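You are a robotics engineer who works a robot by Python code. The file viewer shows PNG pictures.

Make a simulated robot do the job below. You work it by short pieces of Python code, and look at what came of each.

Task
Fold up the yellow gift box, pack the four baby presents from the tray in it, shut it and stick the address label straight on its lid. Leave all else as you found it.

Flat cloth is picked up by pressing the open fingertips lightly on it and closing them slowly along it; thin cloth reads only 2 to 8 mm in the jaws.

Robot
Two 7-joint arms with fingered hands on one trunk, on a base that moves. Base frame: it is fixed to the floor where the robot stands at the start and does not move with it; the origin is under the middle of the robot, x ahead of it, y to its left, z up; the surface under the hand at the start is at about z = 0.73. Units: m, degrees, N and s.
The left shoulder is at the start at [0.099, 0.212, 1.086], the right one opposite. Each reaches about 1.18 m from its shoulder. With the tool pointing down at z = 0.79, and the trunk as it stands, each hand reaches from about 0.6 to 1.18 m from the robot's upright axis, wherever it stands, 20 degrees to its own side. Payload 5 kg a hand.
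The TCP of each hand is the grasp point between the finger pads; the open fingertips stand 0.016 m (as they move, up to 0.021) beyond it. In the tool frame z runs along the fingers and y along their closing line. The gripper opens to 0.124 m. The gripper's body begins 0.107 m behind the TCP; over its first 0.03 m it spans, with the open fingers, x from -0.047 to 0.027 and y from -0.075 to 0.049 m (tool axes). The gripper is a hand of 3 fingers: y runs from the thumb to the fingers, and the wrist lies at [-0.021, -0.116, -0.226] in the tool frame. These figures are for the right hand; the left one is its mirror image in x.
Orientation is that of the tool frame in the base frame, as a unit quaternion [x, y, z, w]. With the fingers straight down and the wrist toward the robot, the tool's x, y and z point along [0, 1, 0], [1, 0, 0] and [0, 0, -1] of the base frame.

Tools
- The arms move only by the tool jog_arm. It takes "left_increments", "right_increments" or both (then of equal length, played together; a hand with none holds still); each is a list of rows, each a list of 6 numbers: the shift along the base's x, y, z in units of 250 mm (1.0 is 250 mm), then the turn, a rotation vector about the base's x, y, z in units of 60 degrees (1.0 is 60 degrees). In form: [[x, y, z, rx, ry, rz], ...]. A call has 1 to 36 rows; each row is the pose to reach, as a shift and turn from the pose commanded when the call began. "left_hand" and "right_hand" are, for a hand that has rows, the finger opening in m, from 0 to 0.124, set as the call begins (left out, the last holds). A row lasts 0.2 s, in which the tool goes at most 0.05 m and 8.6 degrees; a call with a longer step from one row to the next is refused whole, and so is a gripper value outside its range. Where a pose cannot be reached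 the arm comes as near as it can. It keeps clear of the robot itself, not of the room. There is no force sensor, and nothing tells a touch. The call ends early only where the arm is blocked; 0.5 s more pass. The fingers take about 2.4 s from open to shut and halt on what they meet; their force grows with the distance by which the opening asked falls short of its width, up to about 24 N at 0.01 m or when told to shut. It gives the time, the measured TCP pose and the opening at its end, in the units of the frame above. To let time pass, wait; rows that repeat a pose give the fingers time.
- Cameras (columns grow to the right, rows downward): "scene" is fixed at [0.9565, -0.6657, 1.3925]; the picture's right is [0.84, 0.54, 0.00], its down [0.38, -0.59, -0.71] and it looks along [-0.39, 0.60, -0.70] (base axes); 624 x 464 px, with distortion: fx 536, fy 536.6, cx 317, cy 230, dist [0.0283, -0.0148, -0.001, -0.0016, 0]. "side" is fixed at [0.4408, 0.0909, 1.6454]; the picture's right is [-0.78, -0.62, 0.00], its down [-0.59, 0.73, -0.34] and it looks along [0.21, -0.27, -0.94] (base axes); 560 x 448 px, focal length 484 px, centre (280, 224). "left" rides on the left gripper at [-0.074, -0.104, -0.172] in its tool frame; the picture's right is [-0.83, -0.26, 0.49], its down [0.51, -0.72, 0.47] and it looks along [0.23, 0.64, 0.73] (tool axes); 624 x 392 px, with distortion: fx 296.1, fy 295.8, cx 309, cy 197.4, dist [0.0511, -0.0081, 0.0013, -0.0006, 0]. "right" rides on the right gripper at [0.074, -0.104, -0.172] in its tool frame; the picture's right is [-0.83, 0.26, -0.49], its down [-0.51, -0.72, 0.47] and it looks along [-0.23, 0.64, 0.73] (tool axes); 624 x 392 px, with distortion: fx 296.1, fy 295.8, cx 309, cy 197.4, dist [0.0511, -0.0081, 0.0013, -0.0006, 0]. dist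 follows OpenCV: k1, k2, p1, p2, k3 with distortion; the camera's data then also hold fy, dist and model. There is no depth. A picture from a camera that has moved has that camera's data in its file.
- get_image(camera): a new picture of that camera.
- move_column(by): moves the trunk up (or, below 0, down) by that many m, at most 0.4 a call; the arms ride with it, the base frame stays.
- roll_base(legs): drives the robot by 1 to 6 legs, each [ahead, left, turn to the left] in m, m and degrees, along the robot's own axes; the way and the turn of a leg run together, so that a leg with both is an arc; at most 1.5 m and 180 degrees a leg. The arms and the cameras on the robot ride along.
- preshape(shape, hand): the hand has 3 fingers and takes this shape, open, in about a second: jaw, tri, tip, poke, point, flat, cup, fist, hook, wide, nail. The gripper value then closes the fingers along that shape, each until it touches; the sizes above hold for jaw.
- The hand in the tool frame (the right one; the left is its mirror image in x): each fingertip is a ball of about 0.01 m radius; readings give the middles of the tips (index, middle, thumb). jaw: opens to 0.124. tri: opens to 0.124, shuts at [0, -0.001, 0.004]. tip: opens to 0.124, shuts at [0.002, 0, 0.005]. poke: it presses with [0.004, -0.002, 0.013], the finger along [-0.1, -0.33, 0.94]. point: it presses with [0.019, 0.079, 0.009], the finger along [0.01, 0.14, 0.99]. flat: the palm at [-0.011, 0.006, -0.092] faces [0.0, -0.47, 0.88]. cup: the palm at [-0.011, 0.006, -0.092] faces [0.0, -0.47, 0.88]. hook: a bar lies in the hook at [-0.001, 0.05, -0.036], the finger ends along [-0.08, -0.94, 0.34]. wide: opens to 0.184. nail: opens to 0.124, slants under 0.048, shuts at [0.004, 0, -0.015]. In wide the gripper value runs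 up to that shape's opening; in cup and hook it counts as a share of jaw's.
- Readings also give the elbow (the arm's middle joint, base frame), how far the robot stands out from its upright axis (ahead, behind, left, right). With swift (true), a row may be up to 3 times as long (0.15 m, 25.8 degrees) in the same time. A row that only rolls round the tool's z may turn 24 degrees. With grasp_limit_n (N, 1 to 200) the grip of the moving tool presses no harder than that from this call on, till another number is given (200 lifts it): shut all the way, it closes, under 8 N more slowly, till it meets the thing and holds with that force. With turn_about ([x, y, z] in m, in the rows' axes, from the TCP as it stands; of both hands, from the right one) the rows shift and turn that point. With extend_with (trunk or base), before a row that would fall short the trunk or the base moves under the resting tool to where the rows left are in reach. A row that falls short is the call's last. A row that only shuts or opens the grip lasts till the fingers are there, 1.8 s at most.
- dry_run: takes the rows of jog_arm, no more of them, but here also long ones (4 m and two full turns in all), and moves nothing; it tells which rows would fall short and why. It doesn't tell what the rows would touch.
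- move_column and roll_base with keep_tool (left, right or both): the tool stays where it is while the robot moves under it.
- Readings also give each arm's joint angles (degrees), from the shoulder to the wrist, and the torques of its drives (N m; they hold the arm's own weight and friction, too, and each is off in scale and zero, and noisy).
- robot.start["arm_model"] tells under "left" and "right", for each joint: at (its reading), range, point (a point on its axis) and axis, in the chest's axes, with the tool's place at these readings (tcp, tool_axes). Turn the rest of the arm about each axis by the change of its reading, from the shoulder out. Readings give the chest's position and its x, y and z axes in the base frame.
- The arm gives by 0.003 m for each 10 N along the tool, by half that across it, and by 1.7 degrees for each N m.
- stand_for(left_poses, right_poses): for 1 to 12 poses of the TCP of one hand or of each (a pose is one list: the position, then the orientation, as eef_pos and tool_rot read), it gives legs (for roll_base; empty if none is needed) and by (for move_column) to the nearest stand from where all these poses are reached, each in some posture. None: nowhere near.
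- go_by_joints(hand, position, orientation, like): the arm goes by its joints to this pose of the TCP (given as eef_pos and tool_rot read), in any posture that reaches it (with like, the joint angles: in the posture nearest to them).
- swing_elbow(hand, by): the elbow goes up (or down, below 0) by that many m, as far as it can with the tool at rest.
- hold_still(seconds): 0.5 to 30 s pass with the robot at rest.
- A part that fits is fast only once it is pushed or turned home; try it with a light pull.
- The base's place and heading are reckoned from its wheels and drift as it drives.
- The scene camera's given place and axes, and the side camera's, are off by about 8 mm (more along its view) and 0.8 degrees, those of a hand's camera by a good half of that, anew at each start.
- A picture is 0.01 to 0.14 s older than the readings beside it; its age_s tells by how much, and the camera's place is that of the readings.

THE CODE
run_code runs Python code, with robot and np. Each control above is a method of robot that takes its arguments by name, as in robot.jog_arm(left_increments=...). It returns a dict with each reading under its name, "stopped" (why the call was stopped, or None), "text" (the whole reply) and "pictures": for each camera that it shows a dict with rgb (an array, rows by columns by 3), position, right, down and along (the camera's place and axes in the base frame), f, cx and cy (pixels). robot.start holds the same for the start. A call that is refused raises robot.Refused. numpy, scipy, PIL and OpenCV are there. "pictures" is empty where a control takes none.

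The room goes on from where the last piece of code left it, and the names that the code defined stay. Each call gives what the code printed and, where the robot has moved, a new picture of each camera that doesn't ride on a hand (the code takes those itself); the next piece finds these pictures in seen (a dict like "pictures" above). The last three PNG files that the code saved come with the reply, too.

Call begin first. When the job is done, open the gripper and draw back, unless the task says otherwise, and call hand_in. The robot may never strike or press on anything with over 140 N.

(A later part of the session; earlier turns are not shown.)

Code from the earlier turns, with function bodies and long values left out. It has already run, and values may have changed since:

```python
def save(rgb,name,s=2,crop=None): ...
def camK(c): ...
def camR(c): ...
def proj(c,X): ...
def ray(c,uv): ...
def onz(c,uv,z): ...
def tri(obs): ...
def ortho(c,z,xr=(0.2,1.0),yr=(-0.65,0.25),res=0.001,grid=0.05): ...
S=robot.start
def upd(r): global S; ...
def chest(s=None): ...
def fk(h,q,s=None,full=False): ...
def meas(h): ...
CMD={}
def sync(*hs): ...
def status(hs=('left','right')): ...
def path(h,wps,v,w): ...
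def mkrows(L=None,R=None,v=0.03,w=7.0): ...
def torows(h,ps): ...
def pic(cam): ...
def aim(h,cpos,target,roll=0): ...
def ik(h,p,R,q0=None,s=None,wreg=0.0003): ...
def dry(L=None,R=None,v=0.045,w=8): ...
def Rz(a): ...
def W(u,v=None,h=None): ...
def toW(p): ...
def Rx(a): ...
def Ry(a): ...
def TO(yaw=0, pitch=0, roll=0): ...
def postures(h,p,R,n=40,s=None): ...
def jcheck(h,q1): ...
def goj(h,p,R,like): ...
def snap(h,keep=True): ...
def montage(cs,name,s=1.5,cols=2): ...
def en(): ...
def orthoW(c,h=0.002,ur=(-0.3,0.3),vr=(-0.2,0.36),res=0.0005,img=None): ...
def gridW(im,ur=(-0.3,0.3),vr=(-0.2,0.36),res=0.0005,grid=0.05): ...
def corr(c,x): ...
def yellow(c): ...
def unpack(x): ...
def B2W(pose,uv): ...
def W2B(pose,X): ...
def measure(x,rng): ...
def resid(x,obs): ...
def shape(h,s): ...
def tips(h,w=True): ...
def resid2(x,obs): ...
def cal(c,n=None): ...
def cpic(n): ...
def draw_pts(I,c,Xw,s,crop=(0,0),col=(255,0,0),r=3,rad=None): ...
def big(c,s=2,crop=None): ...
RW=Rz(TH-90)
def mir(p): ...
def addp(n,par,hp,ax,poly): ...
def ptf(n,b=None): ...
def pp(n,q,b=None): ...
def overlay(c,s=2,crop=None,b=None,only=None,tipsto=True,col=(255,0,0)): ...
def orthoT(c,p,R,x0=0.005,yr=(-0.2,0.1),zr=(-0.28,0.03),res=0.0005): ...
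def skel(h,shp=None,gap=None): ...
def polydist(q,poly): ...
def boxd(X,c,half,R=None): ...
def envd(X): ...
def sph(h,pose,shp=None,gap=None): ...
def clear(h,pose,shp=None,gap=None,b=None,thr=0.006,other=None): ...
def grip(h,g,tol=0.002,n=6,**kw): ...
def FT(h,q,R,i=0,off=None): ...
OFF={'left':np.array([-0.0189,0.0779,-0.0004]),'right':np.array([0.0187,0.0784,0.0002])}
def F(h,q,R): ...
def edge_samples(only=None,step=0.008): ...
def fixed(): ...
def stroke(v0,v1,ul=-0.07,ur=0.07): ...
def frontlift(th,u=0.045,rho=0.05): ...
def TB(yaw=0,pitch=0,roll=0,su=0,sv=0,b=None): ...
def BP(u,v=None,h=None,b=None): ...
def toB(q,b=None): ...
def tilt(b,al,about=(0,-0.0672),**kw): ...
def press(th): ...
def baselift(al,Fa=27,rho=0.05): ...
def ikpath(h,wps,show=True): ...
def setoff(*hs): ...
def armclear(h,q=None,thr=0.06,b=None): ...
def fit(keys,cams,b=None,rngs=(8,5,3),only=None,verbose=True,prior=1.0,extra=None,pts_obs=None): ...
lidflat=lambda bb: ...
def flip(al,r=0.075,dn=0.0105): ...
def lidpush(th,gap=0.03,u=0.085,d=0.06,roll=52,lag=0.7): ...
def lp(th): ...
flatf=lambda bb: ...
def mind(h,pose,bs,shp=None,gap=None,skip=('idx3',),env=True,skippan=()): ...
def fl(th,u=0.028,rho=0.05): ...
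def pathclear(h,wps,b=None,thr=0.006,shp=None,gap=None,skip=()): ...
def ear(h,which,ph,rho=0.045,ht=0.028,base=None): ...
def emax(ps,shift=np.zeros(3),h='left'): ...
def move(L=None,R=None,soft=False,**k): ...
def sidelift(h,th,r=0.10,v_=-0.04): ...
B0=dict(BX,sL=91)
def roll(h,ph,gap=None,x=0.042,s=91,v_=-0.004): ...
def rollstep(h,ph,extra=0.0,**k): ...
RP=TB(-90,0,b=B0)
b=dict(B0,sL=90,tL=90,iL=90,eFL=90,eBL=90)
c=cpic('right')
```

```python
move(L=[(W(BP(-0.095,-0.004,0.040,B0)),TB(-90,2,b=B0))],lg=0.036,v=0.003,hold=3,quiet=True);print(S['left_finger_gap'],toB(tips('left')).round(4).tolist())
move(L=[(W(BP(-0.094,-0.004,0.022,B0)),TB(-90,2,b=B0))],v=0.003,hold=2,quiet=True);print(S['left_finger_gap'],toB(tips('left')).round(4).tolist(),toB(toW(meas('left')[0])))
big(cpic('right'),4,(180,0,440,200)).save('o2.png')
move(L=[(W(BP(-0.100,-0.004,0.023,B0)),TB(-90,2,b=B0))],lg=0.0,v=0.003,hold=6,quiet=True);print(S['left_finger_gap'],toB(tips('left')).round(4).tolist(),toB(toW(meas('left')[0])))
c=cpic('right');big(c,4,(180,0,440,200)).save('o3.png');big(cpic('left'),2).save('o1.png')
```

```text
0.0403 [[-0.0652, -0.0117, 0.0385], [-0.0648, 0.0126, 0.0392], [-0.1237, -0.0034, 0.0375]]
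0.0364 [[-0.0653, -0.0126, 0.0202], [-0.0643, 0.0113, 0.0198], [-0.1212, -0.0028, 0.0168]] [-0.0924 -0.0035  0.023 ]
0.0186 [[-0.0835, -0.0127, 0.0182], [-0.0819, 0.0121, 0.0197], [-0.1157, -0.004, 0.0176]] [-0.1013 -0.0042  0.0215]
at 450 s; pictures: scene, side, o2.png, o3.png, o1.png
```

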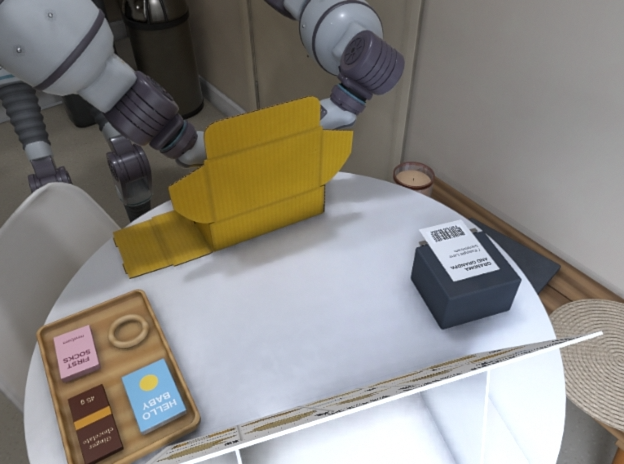

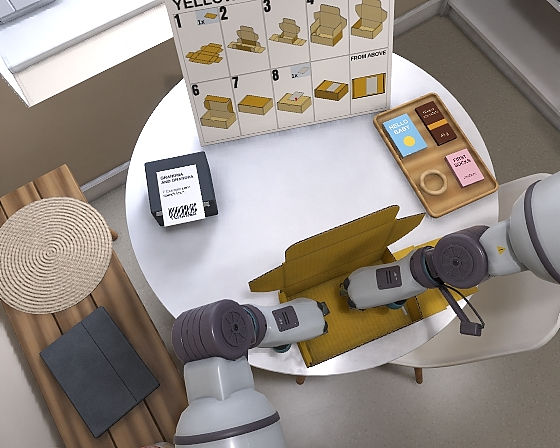

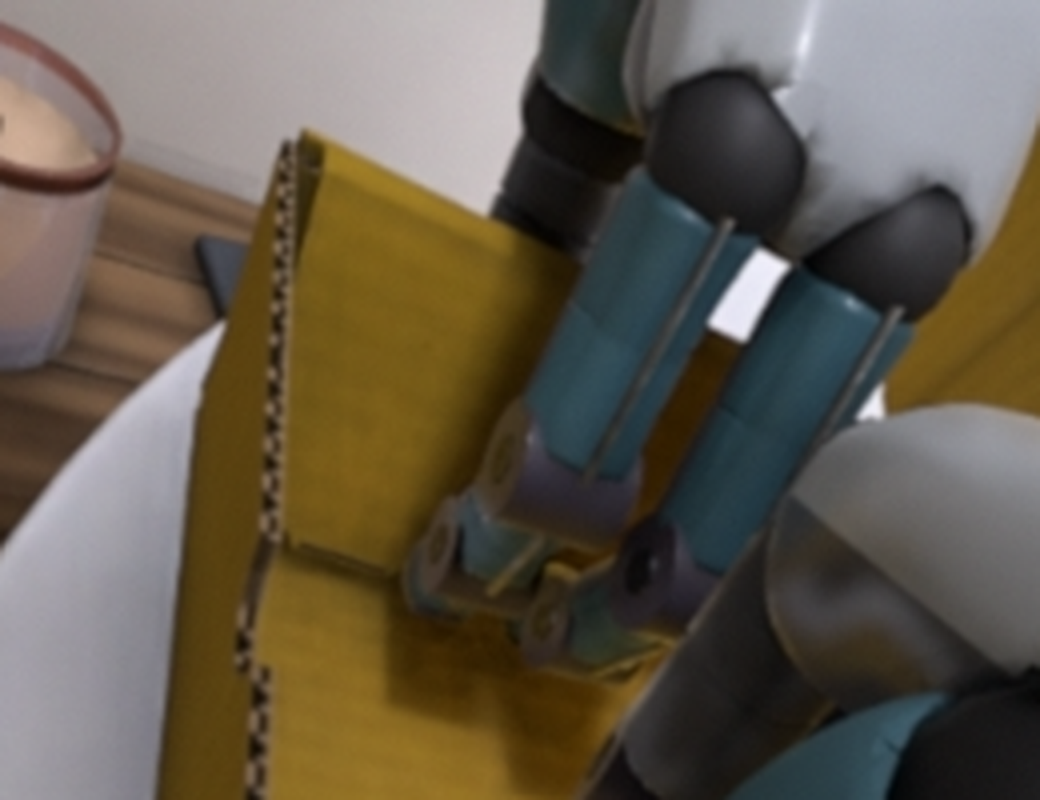

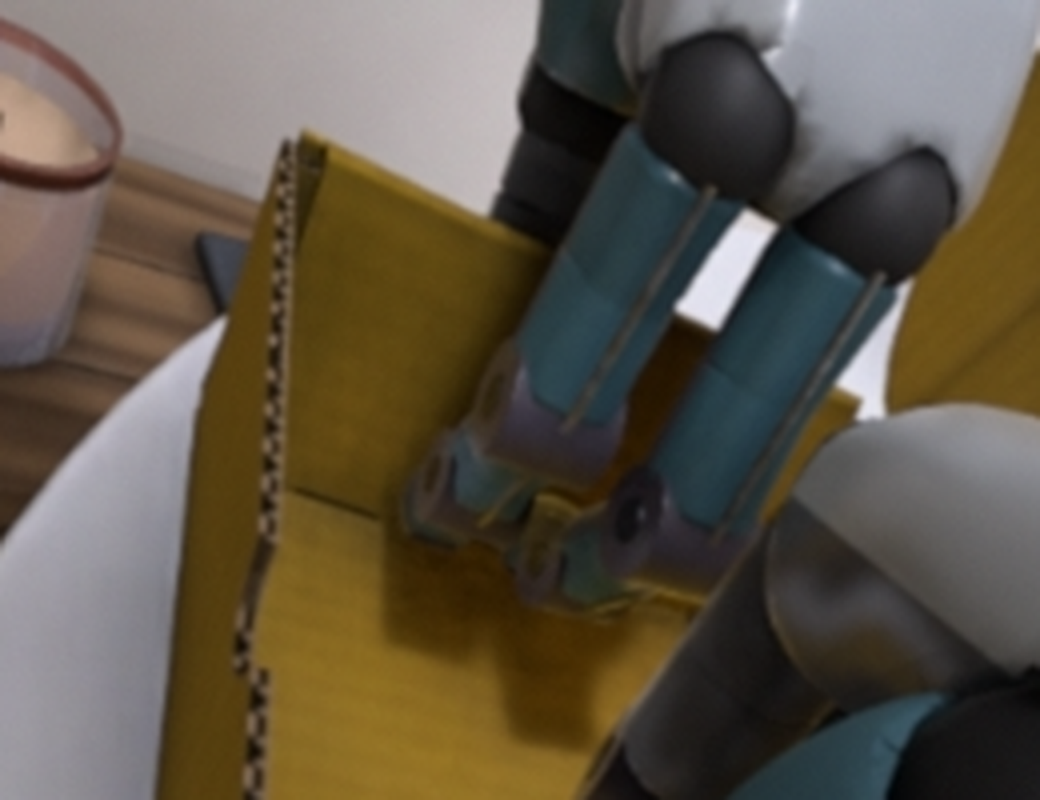

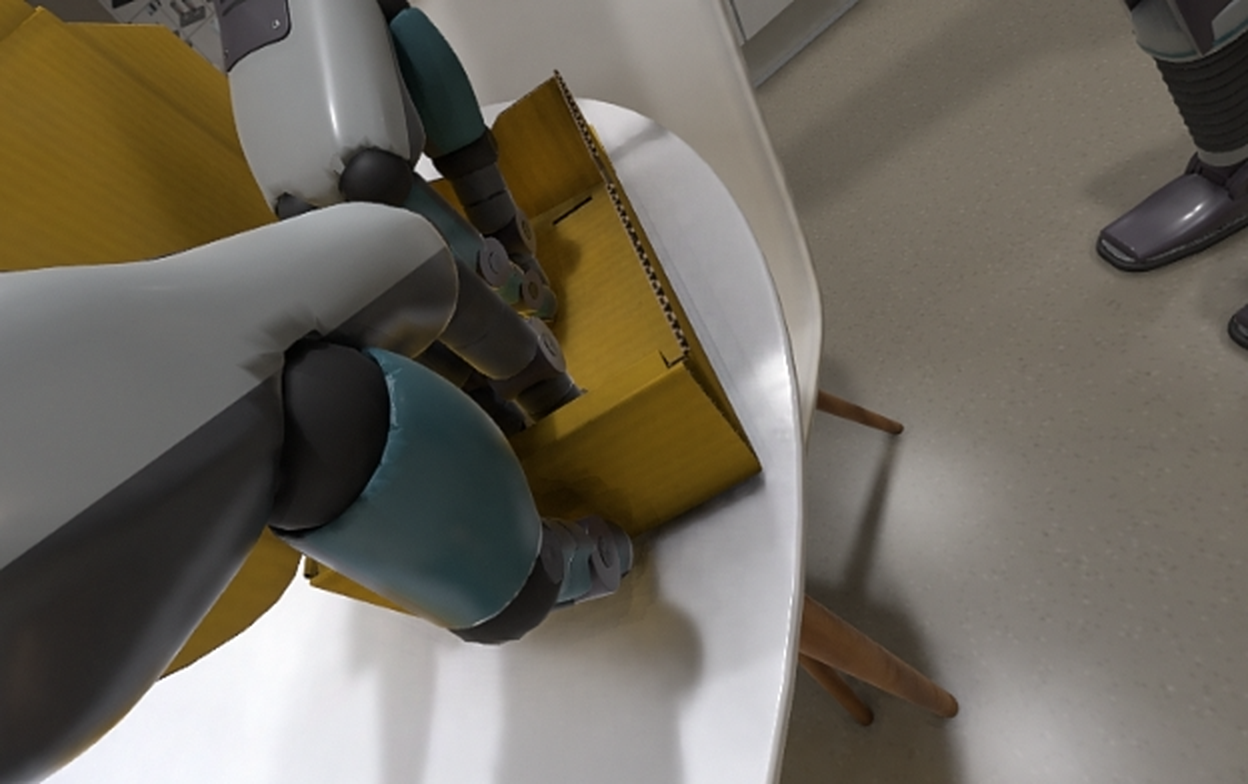

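```python
upd(robot.hold_still(seconds=2.0));print(S['left_finger_gap'])
for uu,hh,pt in((-0.104,0.023,3),(-0.107,0.024,5),(-0.110,0.025,6)):
    move(L=[(W(BP(uu,-0.004,hh,B0)),TB(-90,pt,b=B0))],v=0.002,w=2,hold=3,quiet=True);print(uu,S['left_finger_gap'],toB(toW(meas('left')[0])),toB(tips('left')).round(4).tolist())
    if S['left_finger_gap']<0.0115: break
c=cpic('right');big(c,4,(180,0,440,200)).save('o3.png');fit(['u','v','yaw'],fixed(),dict(B0,sL=90,tL=90,iL=85));
```

```text
0.0141
-0.104 0.0114 [-0.1028 -0.0026  0.0227] [[-0.0885, -0.0116, 0.0192], [-0.088, 0.0122, 0.022], [-0.1126, -0.0042, 0.0204]]
{'u': 0.0018, 'v': -0.0746, 'yaw': 9.5} [178, 148] med 0.35
at 454 s; pictures: scene, side, o3.png
```

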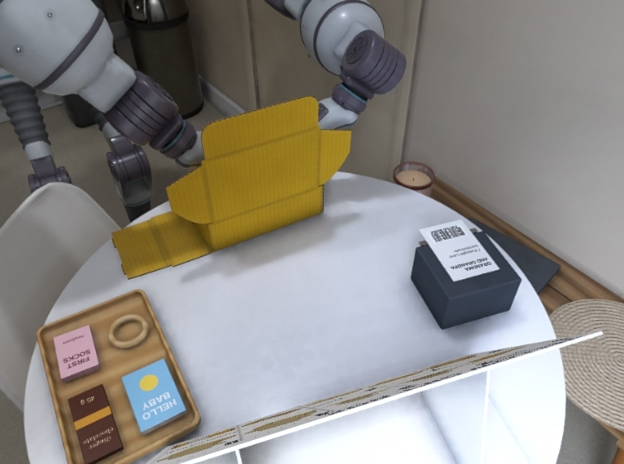

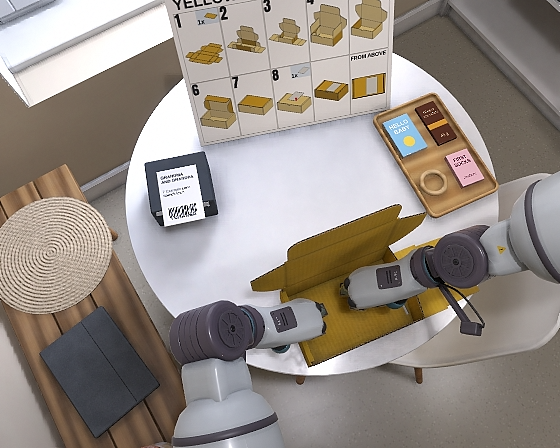

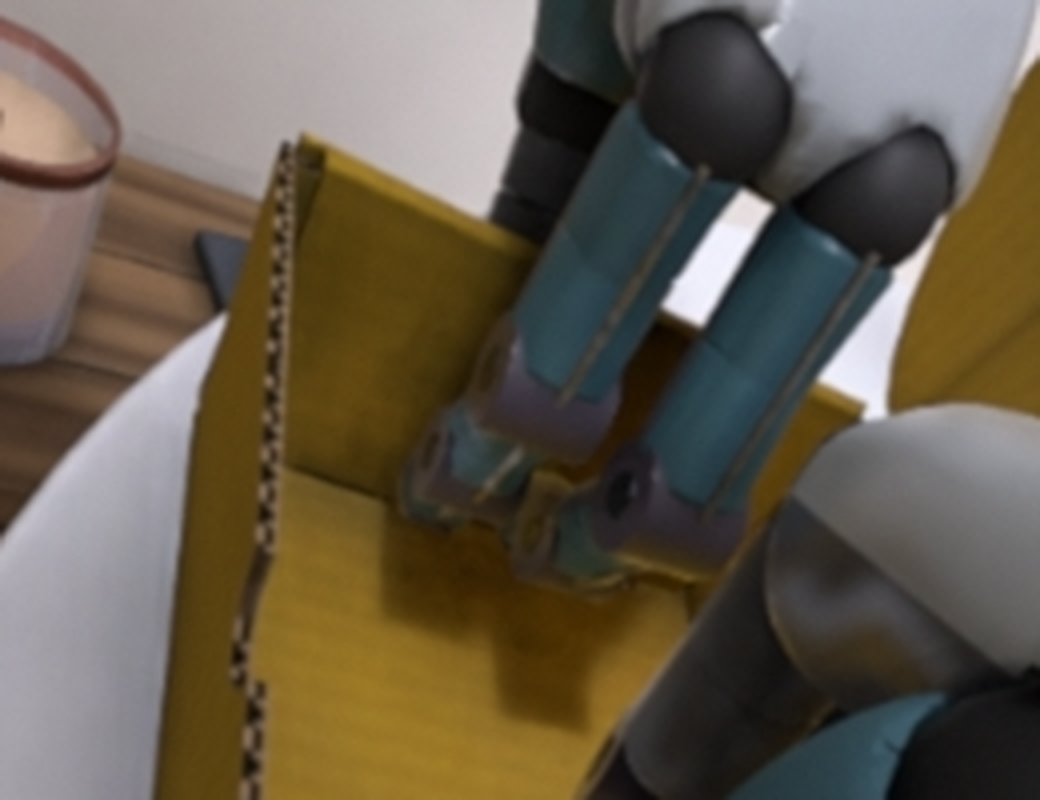

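```python
for i in range(3):
    upd(robot.hold_still(seconds=1.5));print(S['left_finger_gap'],toB(tips('left')).round(4).tolist())
move(L=[(W(BP(-0.103,-0.004,0.021,B0)),TB(-90,-2,b=B0))],v=0.002,w=2,hold=3,quiet=True);print(S['left_finger_gap'],toB(toW(meas('left')[0])))
upd(robot.hold_still(seconds=5.0));print(S['left_finger_gap'])
big(cpic('right'),4,(180,0,440,200)).save('o2.png')
move(L=[(W(BP(-0.101,-0.004,0.023,B0)),TB(-90,0,b=B0))],lg=0.04,v=0.003,hold=5,quiet=True)
big(cpic('right'),4,(180,0,440,200)).save('o3.png')
```

```text
0.0114 [[-0.0885, -0.0117, 0.0192], [-0.088, 0.0122, 0.022], [-0.1126, -0.0043, 0.0204]]
0.0091 [[-0.0889, -0.0126, 0.0185], [-0.0881, 0.0117, 0.0215], [-0.1128, -0.0034, 0.0195]]
0.0095 [[-0.089, -0.0126, 0.0185], [-0.0889, 0.0135, 0.0218], [-0.1129, -0.0035, 0.0195]]
0.0096 [-0.1009 -0.0032  0.0237]
0.0098
at 467 s; pictures: scene, side, o2.png, o3.png
```

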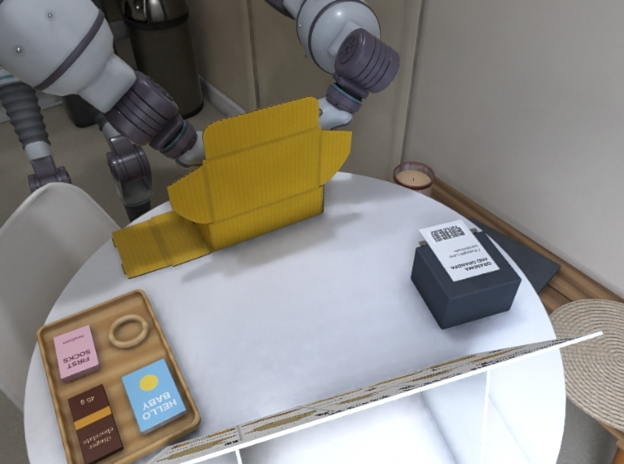

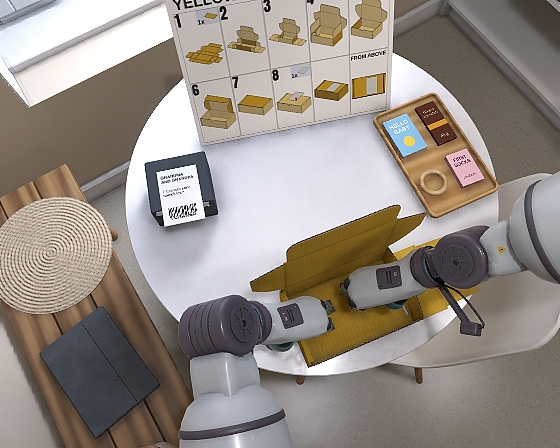

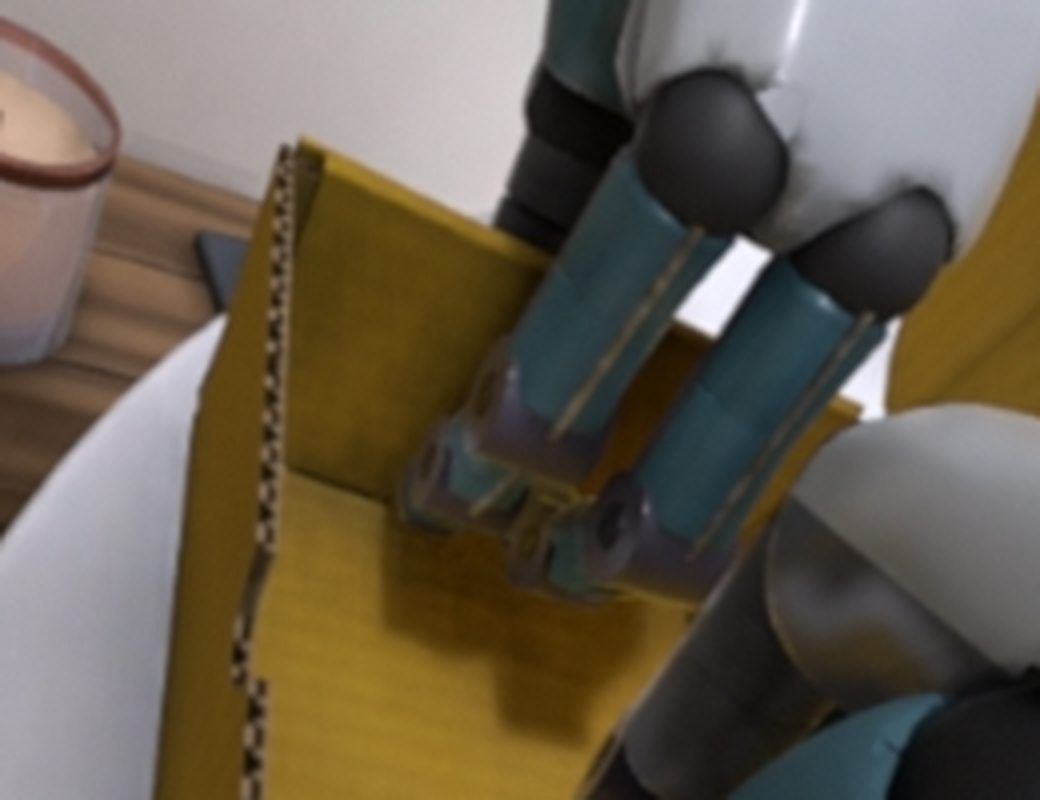

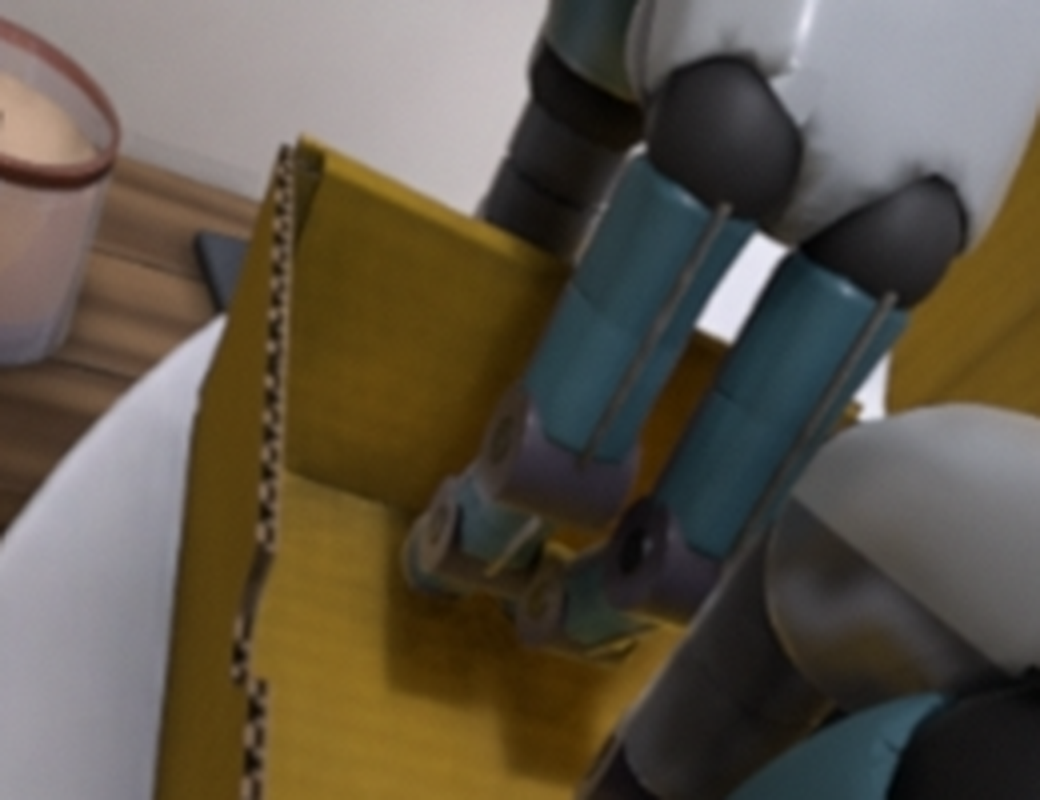

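```python
BX=fit(['u','v','yaw','B','lid'],fixed(),dict(B0,u=0.0015,sL=90,tL=90,iL=90,eFL=90,eBL=90,F=90,B=90,lid=-1));B0=dict(BX)
move(L=[(W(BP(-0.105,-0.004,0.04)),TB(-90,0))],v=0.005,quiet=True)
grip('left',0.0,grasp_limit_n=15)
move(R=[(W(BP(0.038,0.0,0.06)),None),(W(BP(0.06,-0.02,0.13)),TB(55,0)),(W(0.16,-0.2,0.17),TO(35,10))],v=0.02,quiet=True)
Bn=dict(BX,u=-0.03,v=-0.072,yaw=-14)
wp=[]
for t in np.linspace(0,1,5)[1:]:
    bb=dict(BX,**{k:BX[k]+(Bn[k]-BX[k])*t for k in('u','v','yaw')});wp.append((W(BP(-0.105,-0.004,0.041,bb)),TB(-90,0,b=bb)))
ikpath('left',wp[-1:]);print(clear('right',meas('right'),b=Bn,thr=0.03))
move(L=wp,v=0.005,w=2,hold=2)
cs=fixed();BX=fit(['u','v','yaw','B','lid'],cs,Bn,rngs=(16,12,8,6,4,3))
overlay(cs[1],3,(170,170,560,448)).save('o1.png');overlay(cpic('right'),2).save('o2.png')
```

```text
{'u': 0.0009, 'v': -0.0744, 'yaw': 9.5, 'B': 87.0, 'lid': -0.4} [178, 135] med 0.32
left gap 0.0064 [[-0.0072, 0.0118, 0.0036], [0.0171, 0.013, 0.0052], [-0.0002, -0.0122, 0.0026]]
   [  77.   37.  -38.   61.   87. -103. -102.] 0.0 0.0 [-0.19 -0.44  0.26] {}
{}
left p [ 0.5479 -0.0186  0.7716] err mm [ 1.1 -2.1  0.6] rot err [0.2 0.3 0.1] gap 0.0064 jaw q [77.4, 36.3, -38.0, 60.6, 86.9, -103.4, -101.8] elb [0.2695, 0.2653, 0.9941]
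{'u': -0.0277, 'v': -0.0651, 'yaw': -10.4, 'B': 86.9, 'lid': -0.6} [177, 140] med 0.33
at 477 s; pictures: scene, side, o1.png, o2.png
```

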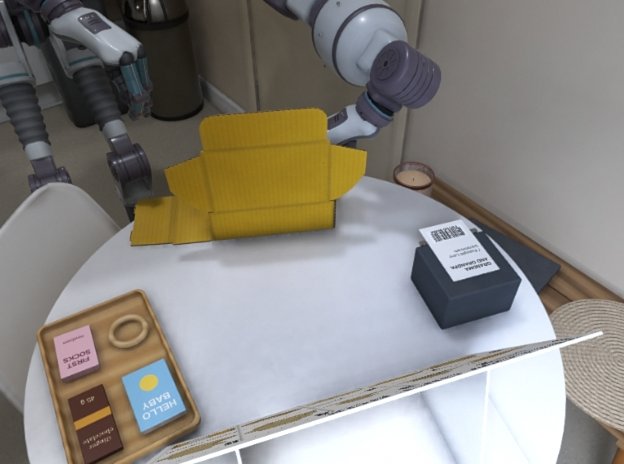

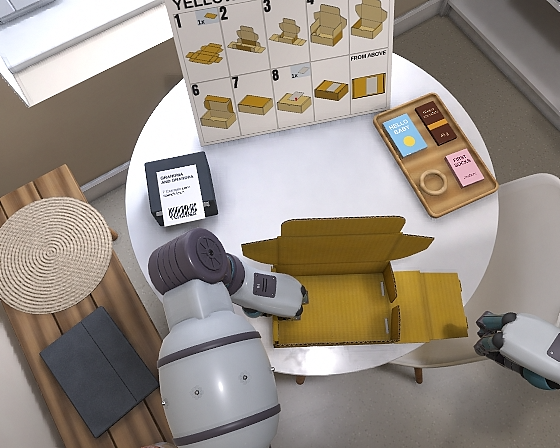

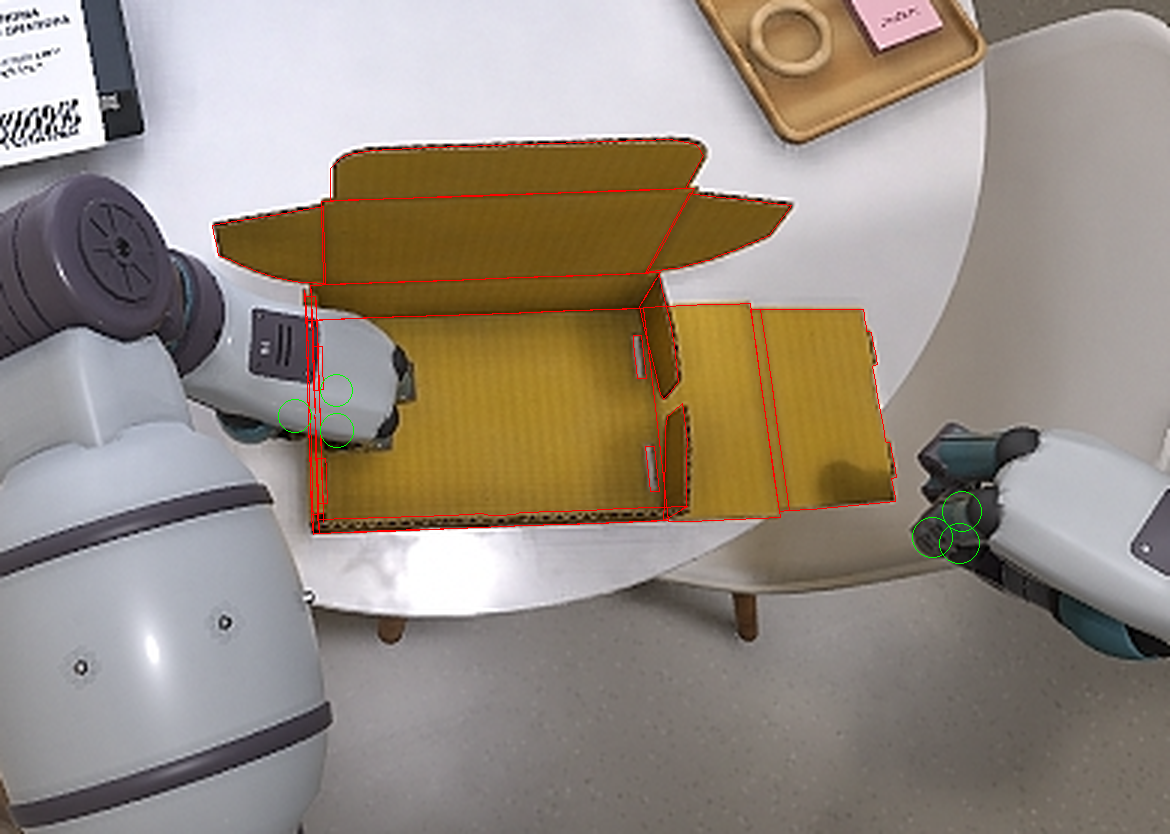

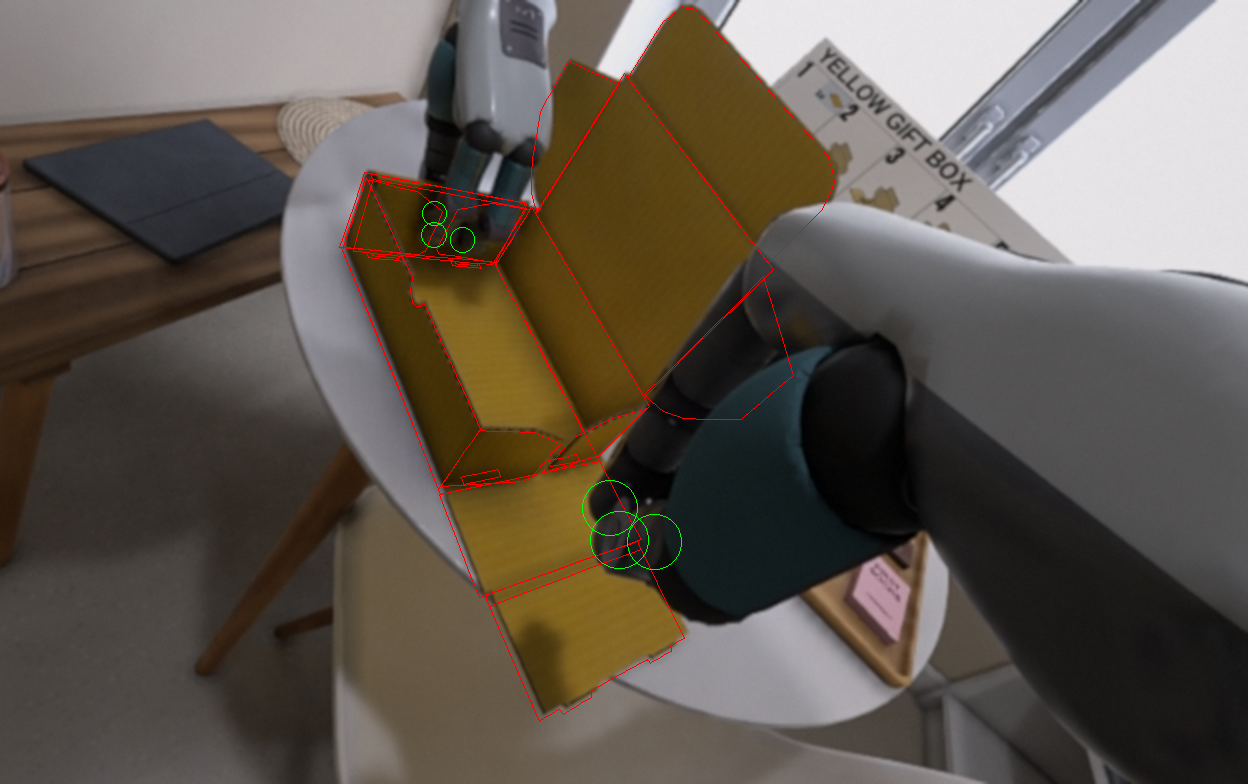

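```python
p,R=CMD['left'];move(L=[(p+RW.apply([0,-0.014,0]),R)],v=0.004,hold=2,quiet=True)
grip('left',0.04,grasp_limit_n=200)
p,R=CMD['left'];move(L=[(p+[0,0,0.075],R)],v=0.015,quiet=True)
shape('right','point')
grip('left',0.0)
cs=fixed();BX=fit(['u','v','yaw','B','lid'],cs,dict(BX,v=BX['v']-0.014),rngs=(12,8,6,4,3));B0=dict(BX)
RHl=TB(-65,0)
wp=[(W(BP(-0.038,0.0,0.11)),RHl),(W(BP(-0.038,0.0,0.03)),RHl)]
print(pathclear('left',wp,thr=0.012));move(L=wp,v=0.02,quiet=True)
move(L=[(W(BP(-0.038,0.0,0.0135)),RHl)],v=0.005,hold=1)
setoff('right');print(OFF['right'])
def sidelift(h,th,r=0.10,v_=-0.04):
    sg=1 if h=='right' else -1; sd='R' if sg>0 else 'L'; bb=dict(B0,**{'s'+sd:th})
    q=pp('i'+sd,[sg*(0.109+r),v_,-0.0115],bb)
    return F(h,q,TB(sg*np.interp(th,[0,90],[32,38]),np.interp(th,[0,20,50,90],[56,50,35,25]),b=B0)),bb
for th in(-12,0,15,30,50,70,90):
    ps,bb=sidelift('right',th);bb['sR']=max(0,th);print(th,clear('right',ps,b=bb,thr=0.04 if th<20 else 0.012,other=(meas('left'),)))
wp=[F('right',BP(0.2,-0.13,0.08),TB(32,35)),F('right',BP(0.22,-0.105,0.0),TB(32,52)),F('right',BP(0.22,-0.095,-0.032),TB(32,56)),sidelift('right',-12)[0]]
print(pathclear('right',wp,thr=0.03));ikpath('right',wp+[sidelift('right',t)[0] for t in(30,90)]);
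```

```text
left gap 0.0389 [[-0.0079, 0.0288, 0.0047], [0.0153, 0.0288, 0.0052], [-0.0003, -0.0303, 0.003]]
point 0.0 [[0.0195, 0.0823, -0.0029], [-0.0141, -0.0091, -0.0655], [0.0244, 0.0401, -0.0335]] None
left gap 0.0001 [[-0.0091, 0.0068, 0.0038], [0.0155, 0.0015, 0.0032], [0.0006, -0.0041, 0.0017]]
{'u': -0.028, 'v': -0.0812, 'yaw': -12.2, 'B': 87.3, 'lid': -0.8} [172, 133] med 0.41
{}
left p [ 0.4892 -0.0577  0.7497] err mm [ 2.  -1.8  6.2] rot err [ 0.2  0.2 -0.3] gap 0.0001 jaw q [65.8, 42.0, -36.6, 80.1, 87.5, -82.3, -71.4] elb [0.2269, 0.3294, 0.957]
[0.0197 0.0766 0.    ]
-12 {'table': ('idx3', 4.3), 'sR': ('idx3', 27.8), 'tR': ('idx3', 23.7), 'iR': ('idx2', 7.3)}
0 {'table': ('idx3', 7.0), 'sR': ('idx3', 20.9), 'tR': ('idx3', 14.6), 'iR': ('idx2', -10.7)}
15 {'table': ('idx3', 15.6), 'sR': ('idx3', 21.6), 'tR': ('idx3', 15.3), 'iR': ('idx2', -9.9)}
30 {'iR': ('idx2', -7.1)}
50 {'iR': ('idx2', -3.1)}
70 {'iR': ('idx3', -1.4)}
90 {'iR': ('idx3', -0.8)}
{'iR': ('idx2', 7.3, 0.97), 'tR': ('idx3', 23.7, 0.97), 'table': ('idx3', 4.3, 0.97), 'sR': ('idx3', 27.8, 0.97)}
   [  91.   15. -126.  129.  -22. -114.  113.] 0.0 0.0 [ 0.57 -0.19  0.27] {}
   [  84.   14. -136.  110.  -43. -114.  121.] 0.0 0.0 [ 0.57 -0.23  0.22] {'chair': 0.058}
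   [  81.   13. -137.  102.  -46. -113.  125.] 0.0 0.0 [ 0.57 -0.24  0.2 ] {'chair': 0.053}
   [  84.   15. -136.  100.  -43. -108.  128.] 0.0 0.0 [ 0.57 -0.23  0.22] {'chair': 0.023}
   [  93.   20. -133.  118.  -33. -104.  121.] 0.0 0.0 [ 0.61 -0.19  0.29] {'chair': 0.055}
   [ 104.   19. -118.  125.   -1.  -90.  110.] 0.0 0.0 [ 0.59 -0.15  0.38] {}
at 490 s; pictures: scene, side
```

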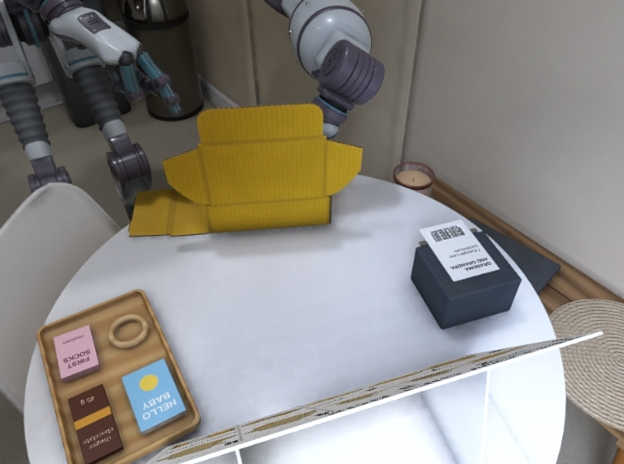

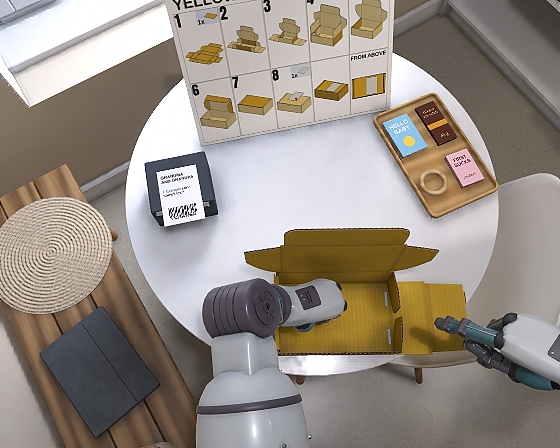

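```python
def sidelift(h,th,r=0.108,v_=-0.044):
    sg=1 if h=='right' else -1; sd='R' if sg>0 else 'L'; bb=dict(B0,**{'s'+sd:th})
    q=pp('i'+sd,[sg*(0.109+r),v_,-0.0115],bb)
    return F(h,q,TB(sg*np.interp(th,[0,90],[38,42]),np.interp(th,[0,20,50,90],[50,47,35,25]),b=B0)),bb
wp=[F('right',BP(0.2,-0.12,0.09),TB(40,30)),F('right',BP(0.228,-0.098,0.02),TB(38,46)),F('right',BP(0.23,-0.085,-0.034),TB(38,50)),sidelift('right',-13)[0]]
print(pathclear('right',wp,thr=0.03));ikpath('right',wp)
for w_ in wp:
    move(R=[w_],v=0.015,quiet=True);ac=armclear('right',thr=0.1);print(ac,S['right_joint angles'],clear('right',meas('right'),thr=0.03))
    if ac.get('chair',1)<0.02: raise RuntimeError('chair')
overlay(cpic('right'),2).save('o2.png')
```

```text
{'iR': ('idx2', 7.1, 0.97), 'table': ('idx3', 11.4, 0.97)}
   [ 111.    8. -140.  134.   -7. -106.  131.] 0.0 0.0 [ 0.51 -0.14  0.42] {}
   [  96.   12. -146.  119.  -32. -113.  130.] 0.0 0.0 [ 0.54 -0.18  0.3 ] {}
   [  90.   12. -146.  108.  -38. -110.  132.] 0.0 0.0 [ 0.55 -0.2   0.26] {'chair': 0.039}
   [  92.   13. -145.  106.  -36. -105.  134.] 0.0 0.0 [ 0.56 -0.19  0.27] {'chair': 0.017}
{} [96.9, 21.2, -126.8, 134.6, -18.6, -102.1, 110.9] {}
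{} [76.1, 29.7, -120.8, 119.1, -51.5, -93.7, 108.1] {}
{'chair': 0.096} [73.4, 27.7, -122.7, 108.4, -57.3, -92.9, 115.6] {'iR': ('idx3', 26.8)}
{'chair': 0.069} [75.5, 28.0, -120.7, 105.9, -54.8, -88.7, 117.3] {'table': ('idx3', 14.1), 'iR': ('idx2', 7.9)}
at 496 s; pictures: scene, side, o2.png
```

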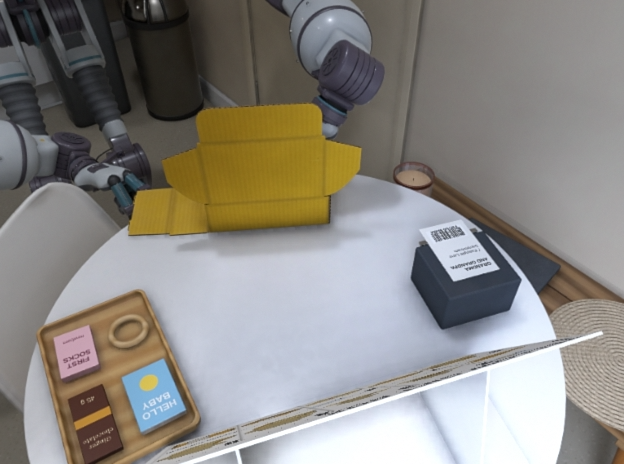

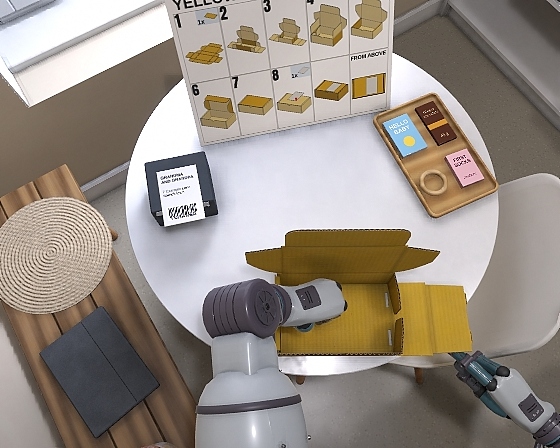

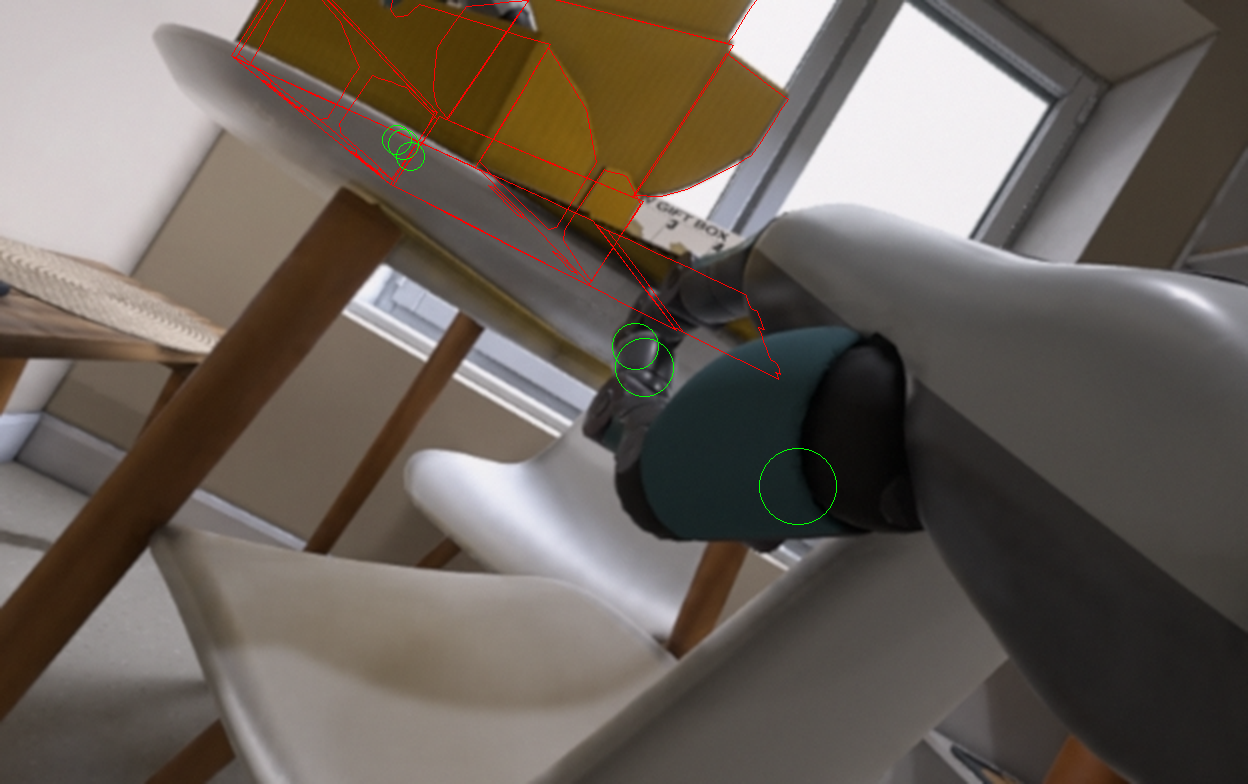

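```python
move(R=[sidelift('right',t)[0] for t in(-5,3,10,18,26,34,42,50,57)],v=0.008,w=4,hold=1);print(armclear('right'))
cs=fixed();b=fit(['u','v','yaw','sR','tR','B','lid'],cs,dict(B0,sR=55,tR=8),rngs=(12,8,6,4,3))
overlay(cs[1],4,(290,200,500,400),b).save('o2.png');overlay(cpic('right'),2,b=b).save('o3.png');overlay(cpic('left'),2,b=b).save('o1.png')
```

```text
right p [ 0.2257 -0.1681  0.776 ] err mm [-1.3  0.4  2.2] rot err [ 0.2 -0.2 -0.1] gap 0.119 point q [87.8, 31.3, -112.8, 127.9, -25.4, -86.3, 100.6] elb [-0.0909, -0.5675, 1.0073]
{}
{'u': -0.0273, 'v': -0.083, 'yaw': -12.4, 'sR': 52.3, 'tR': 12.7, 'B': 87.6, 'lid': -1.2} [155, 133] med 0.29
at 502 s; pictures: scene, side, o2.png, o3.png, o1.png
```

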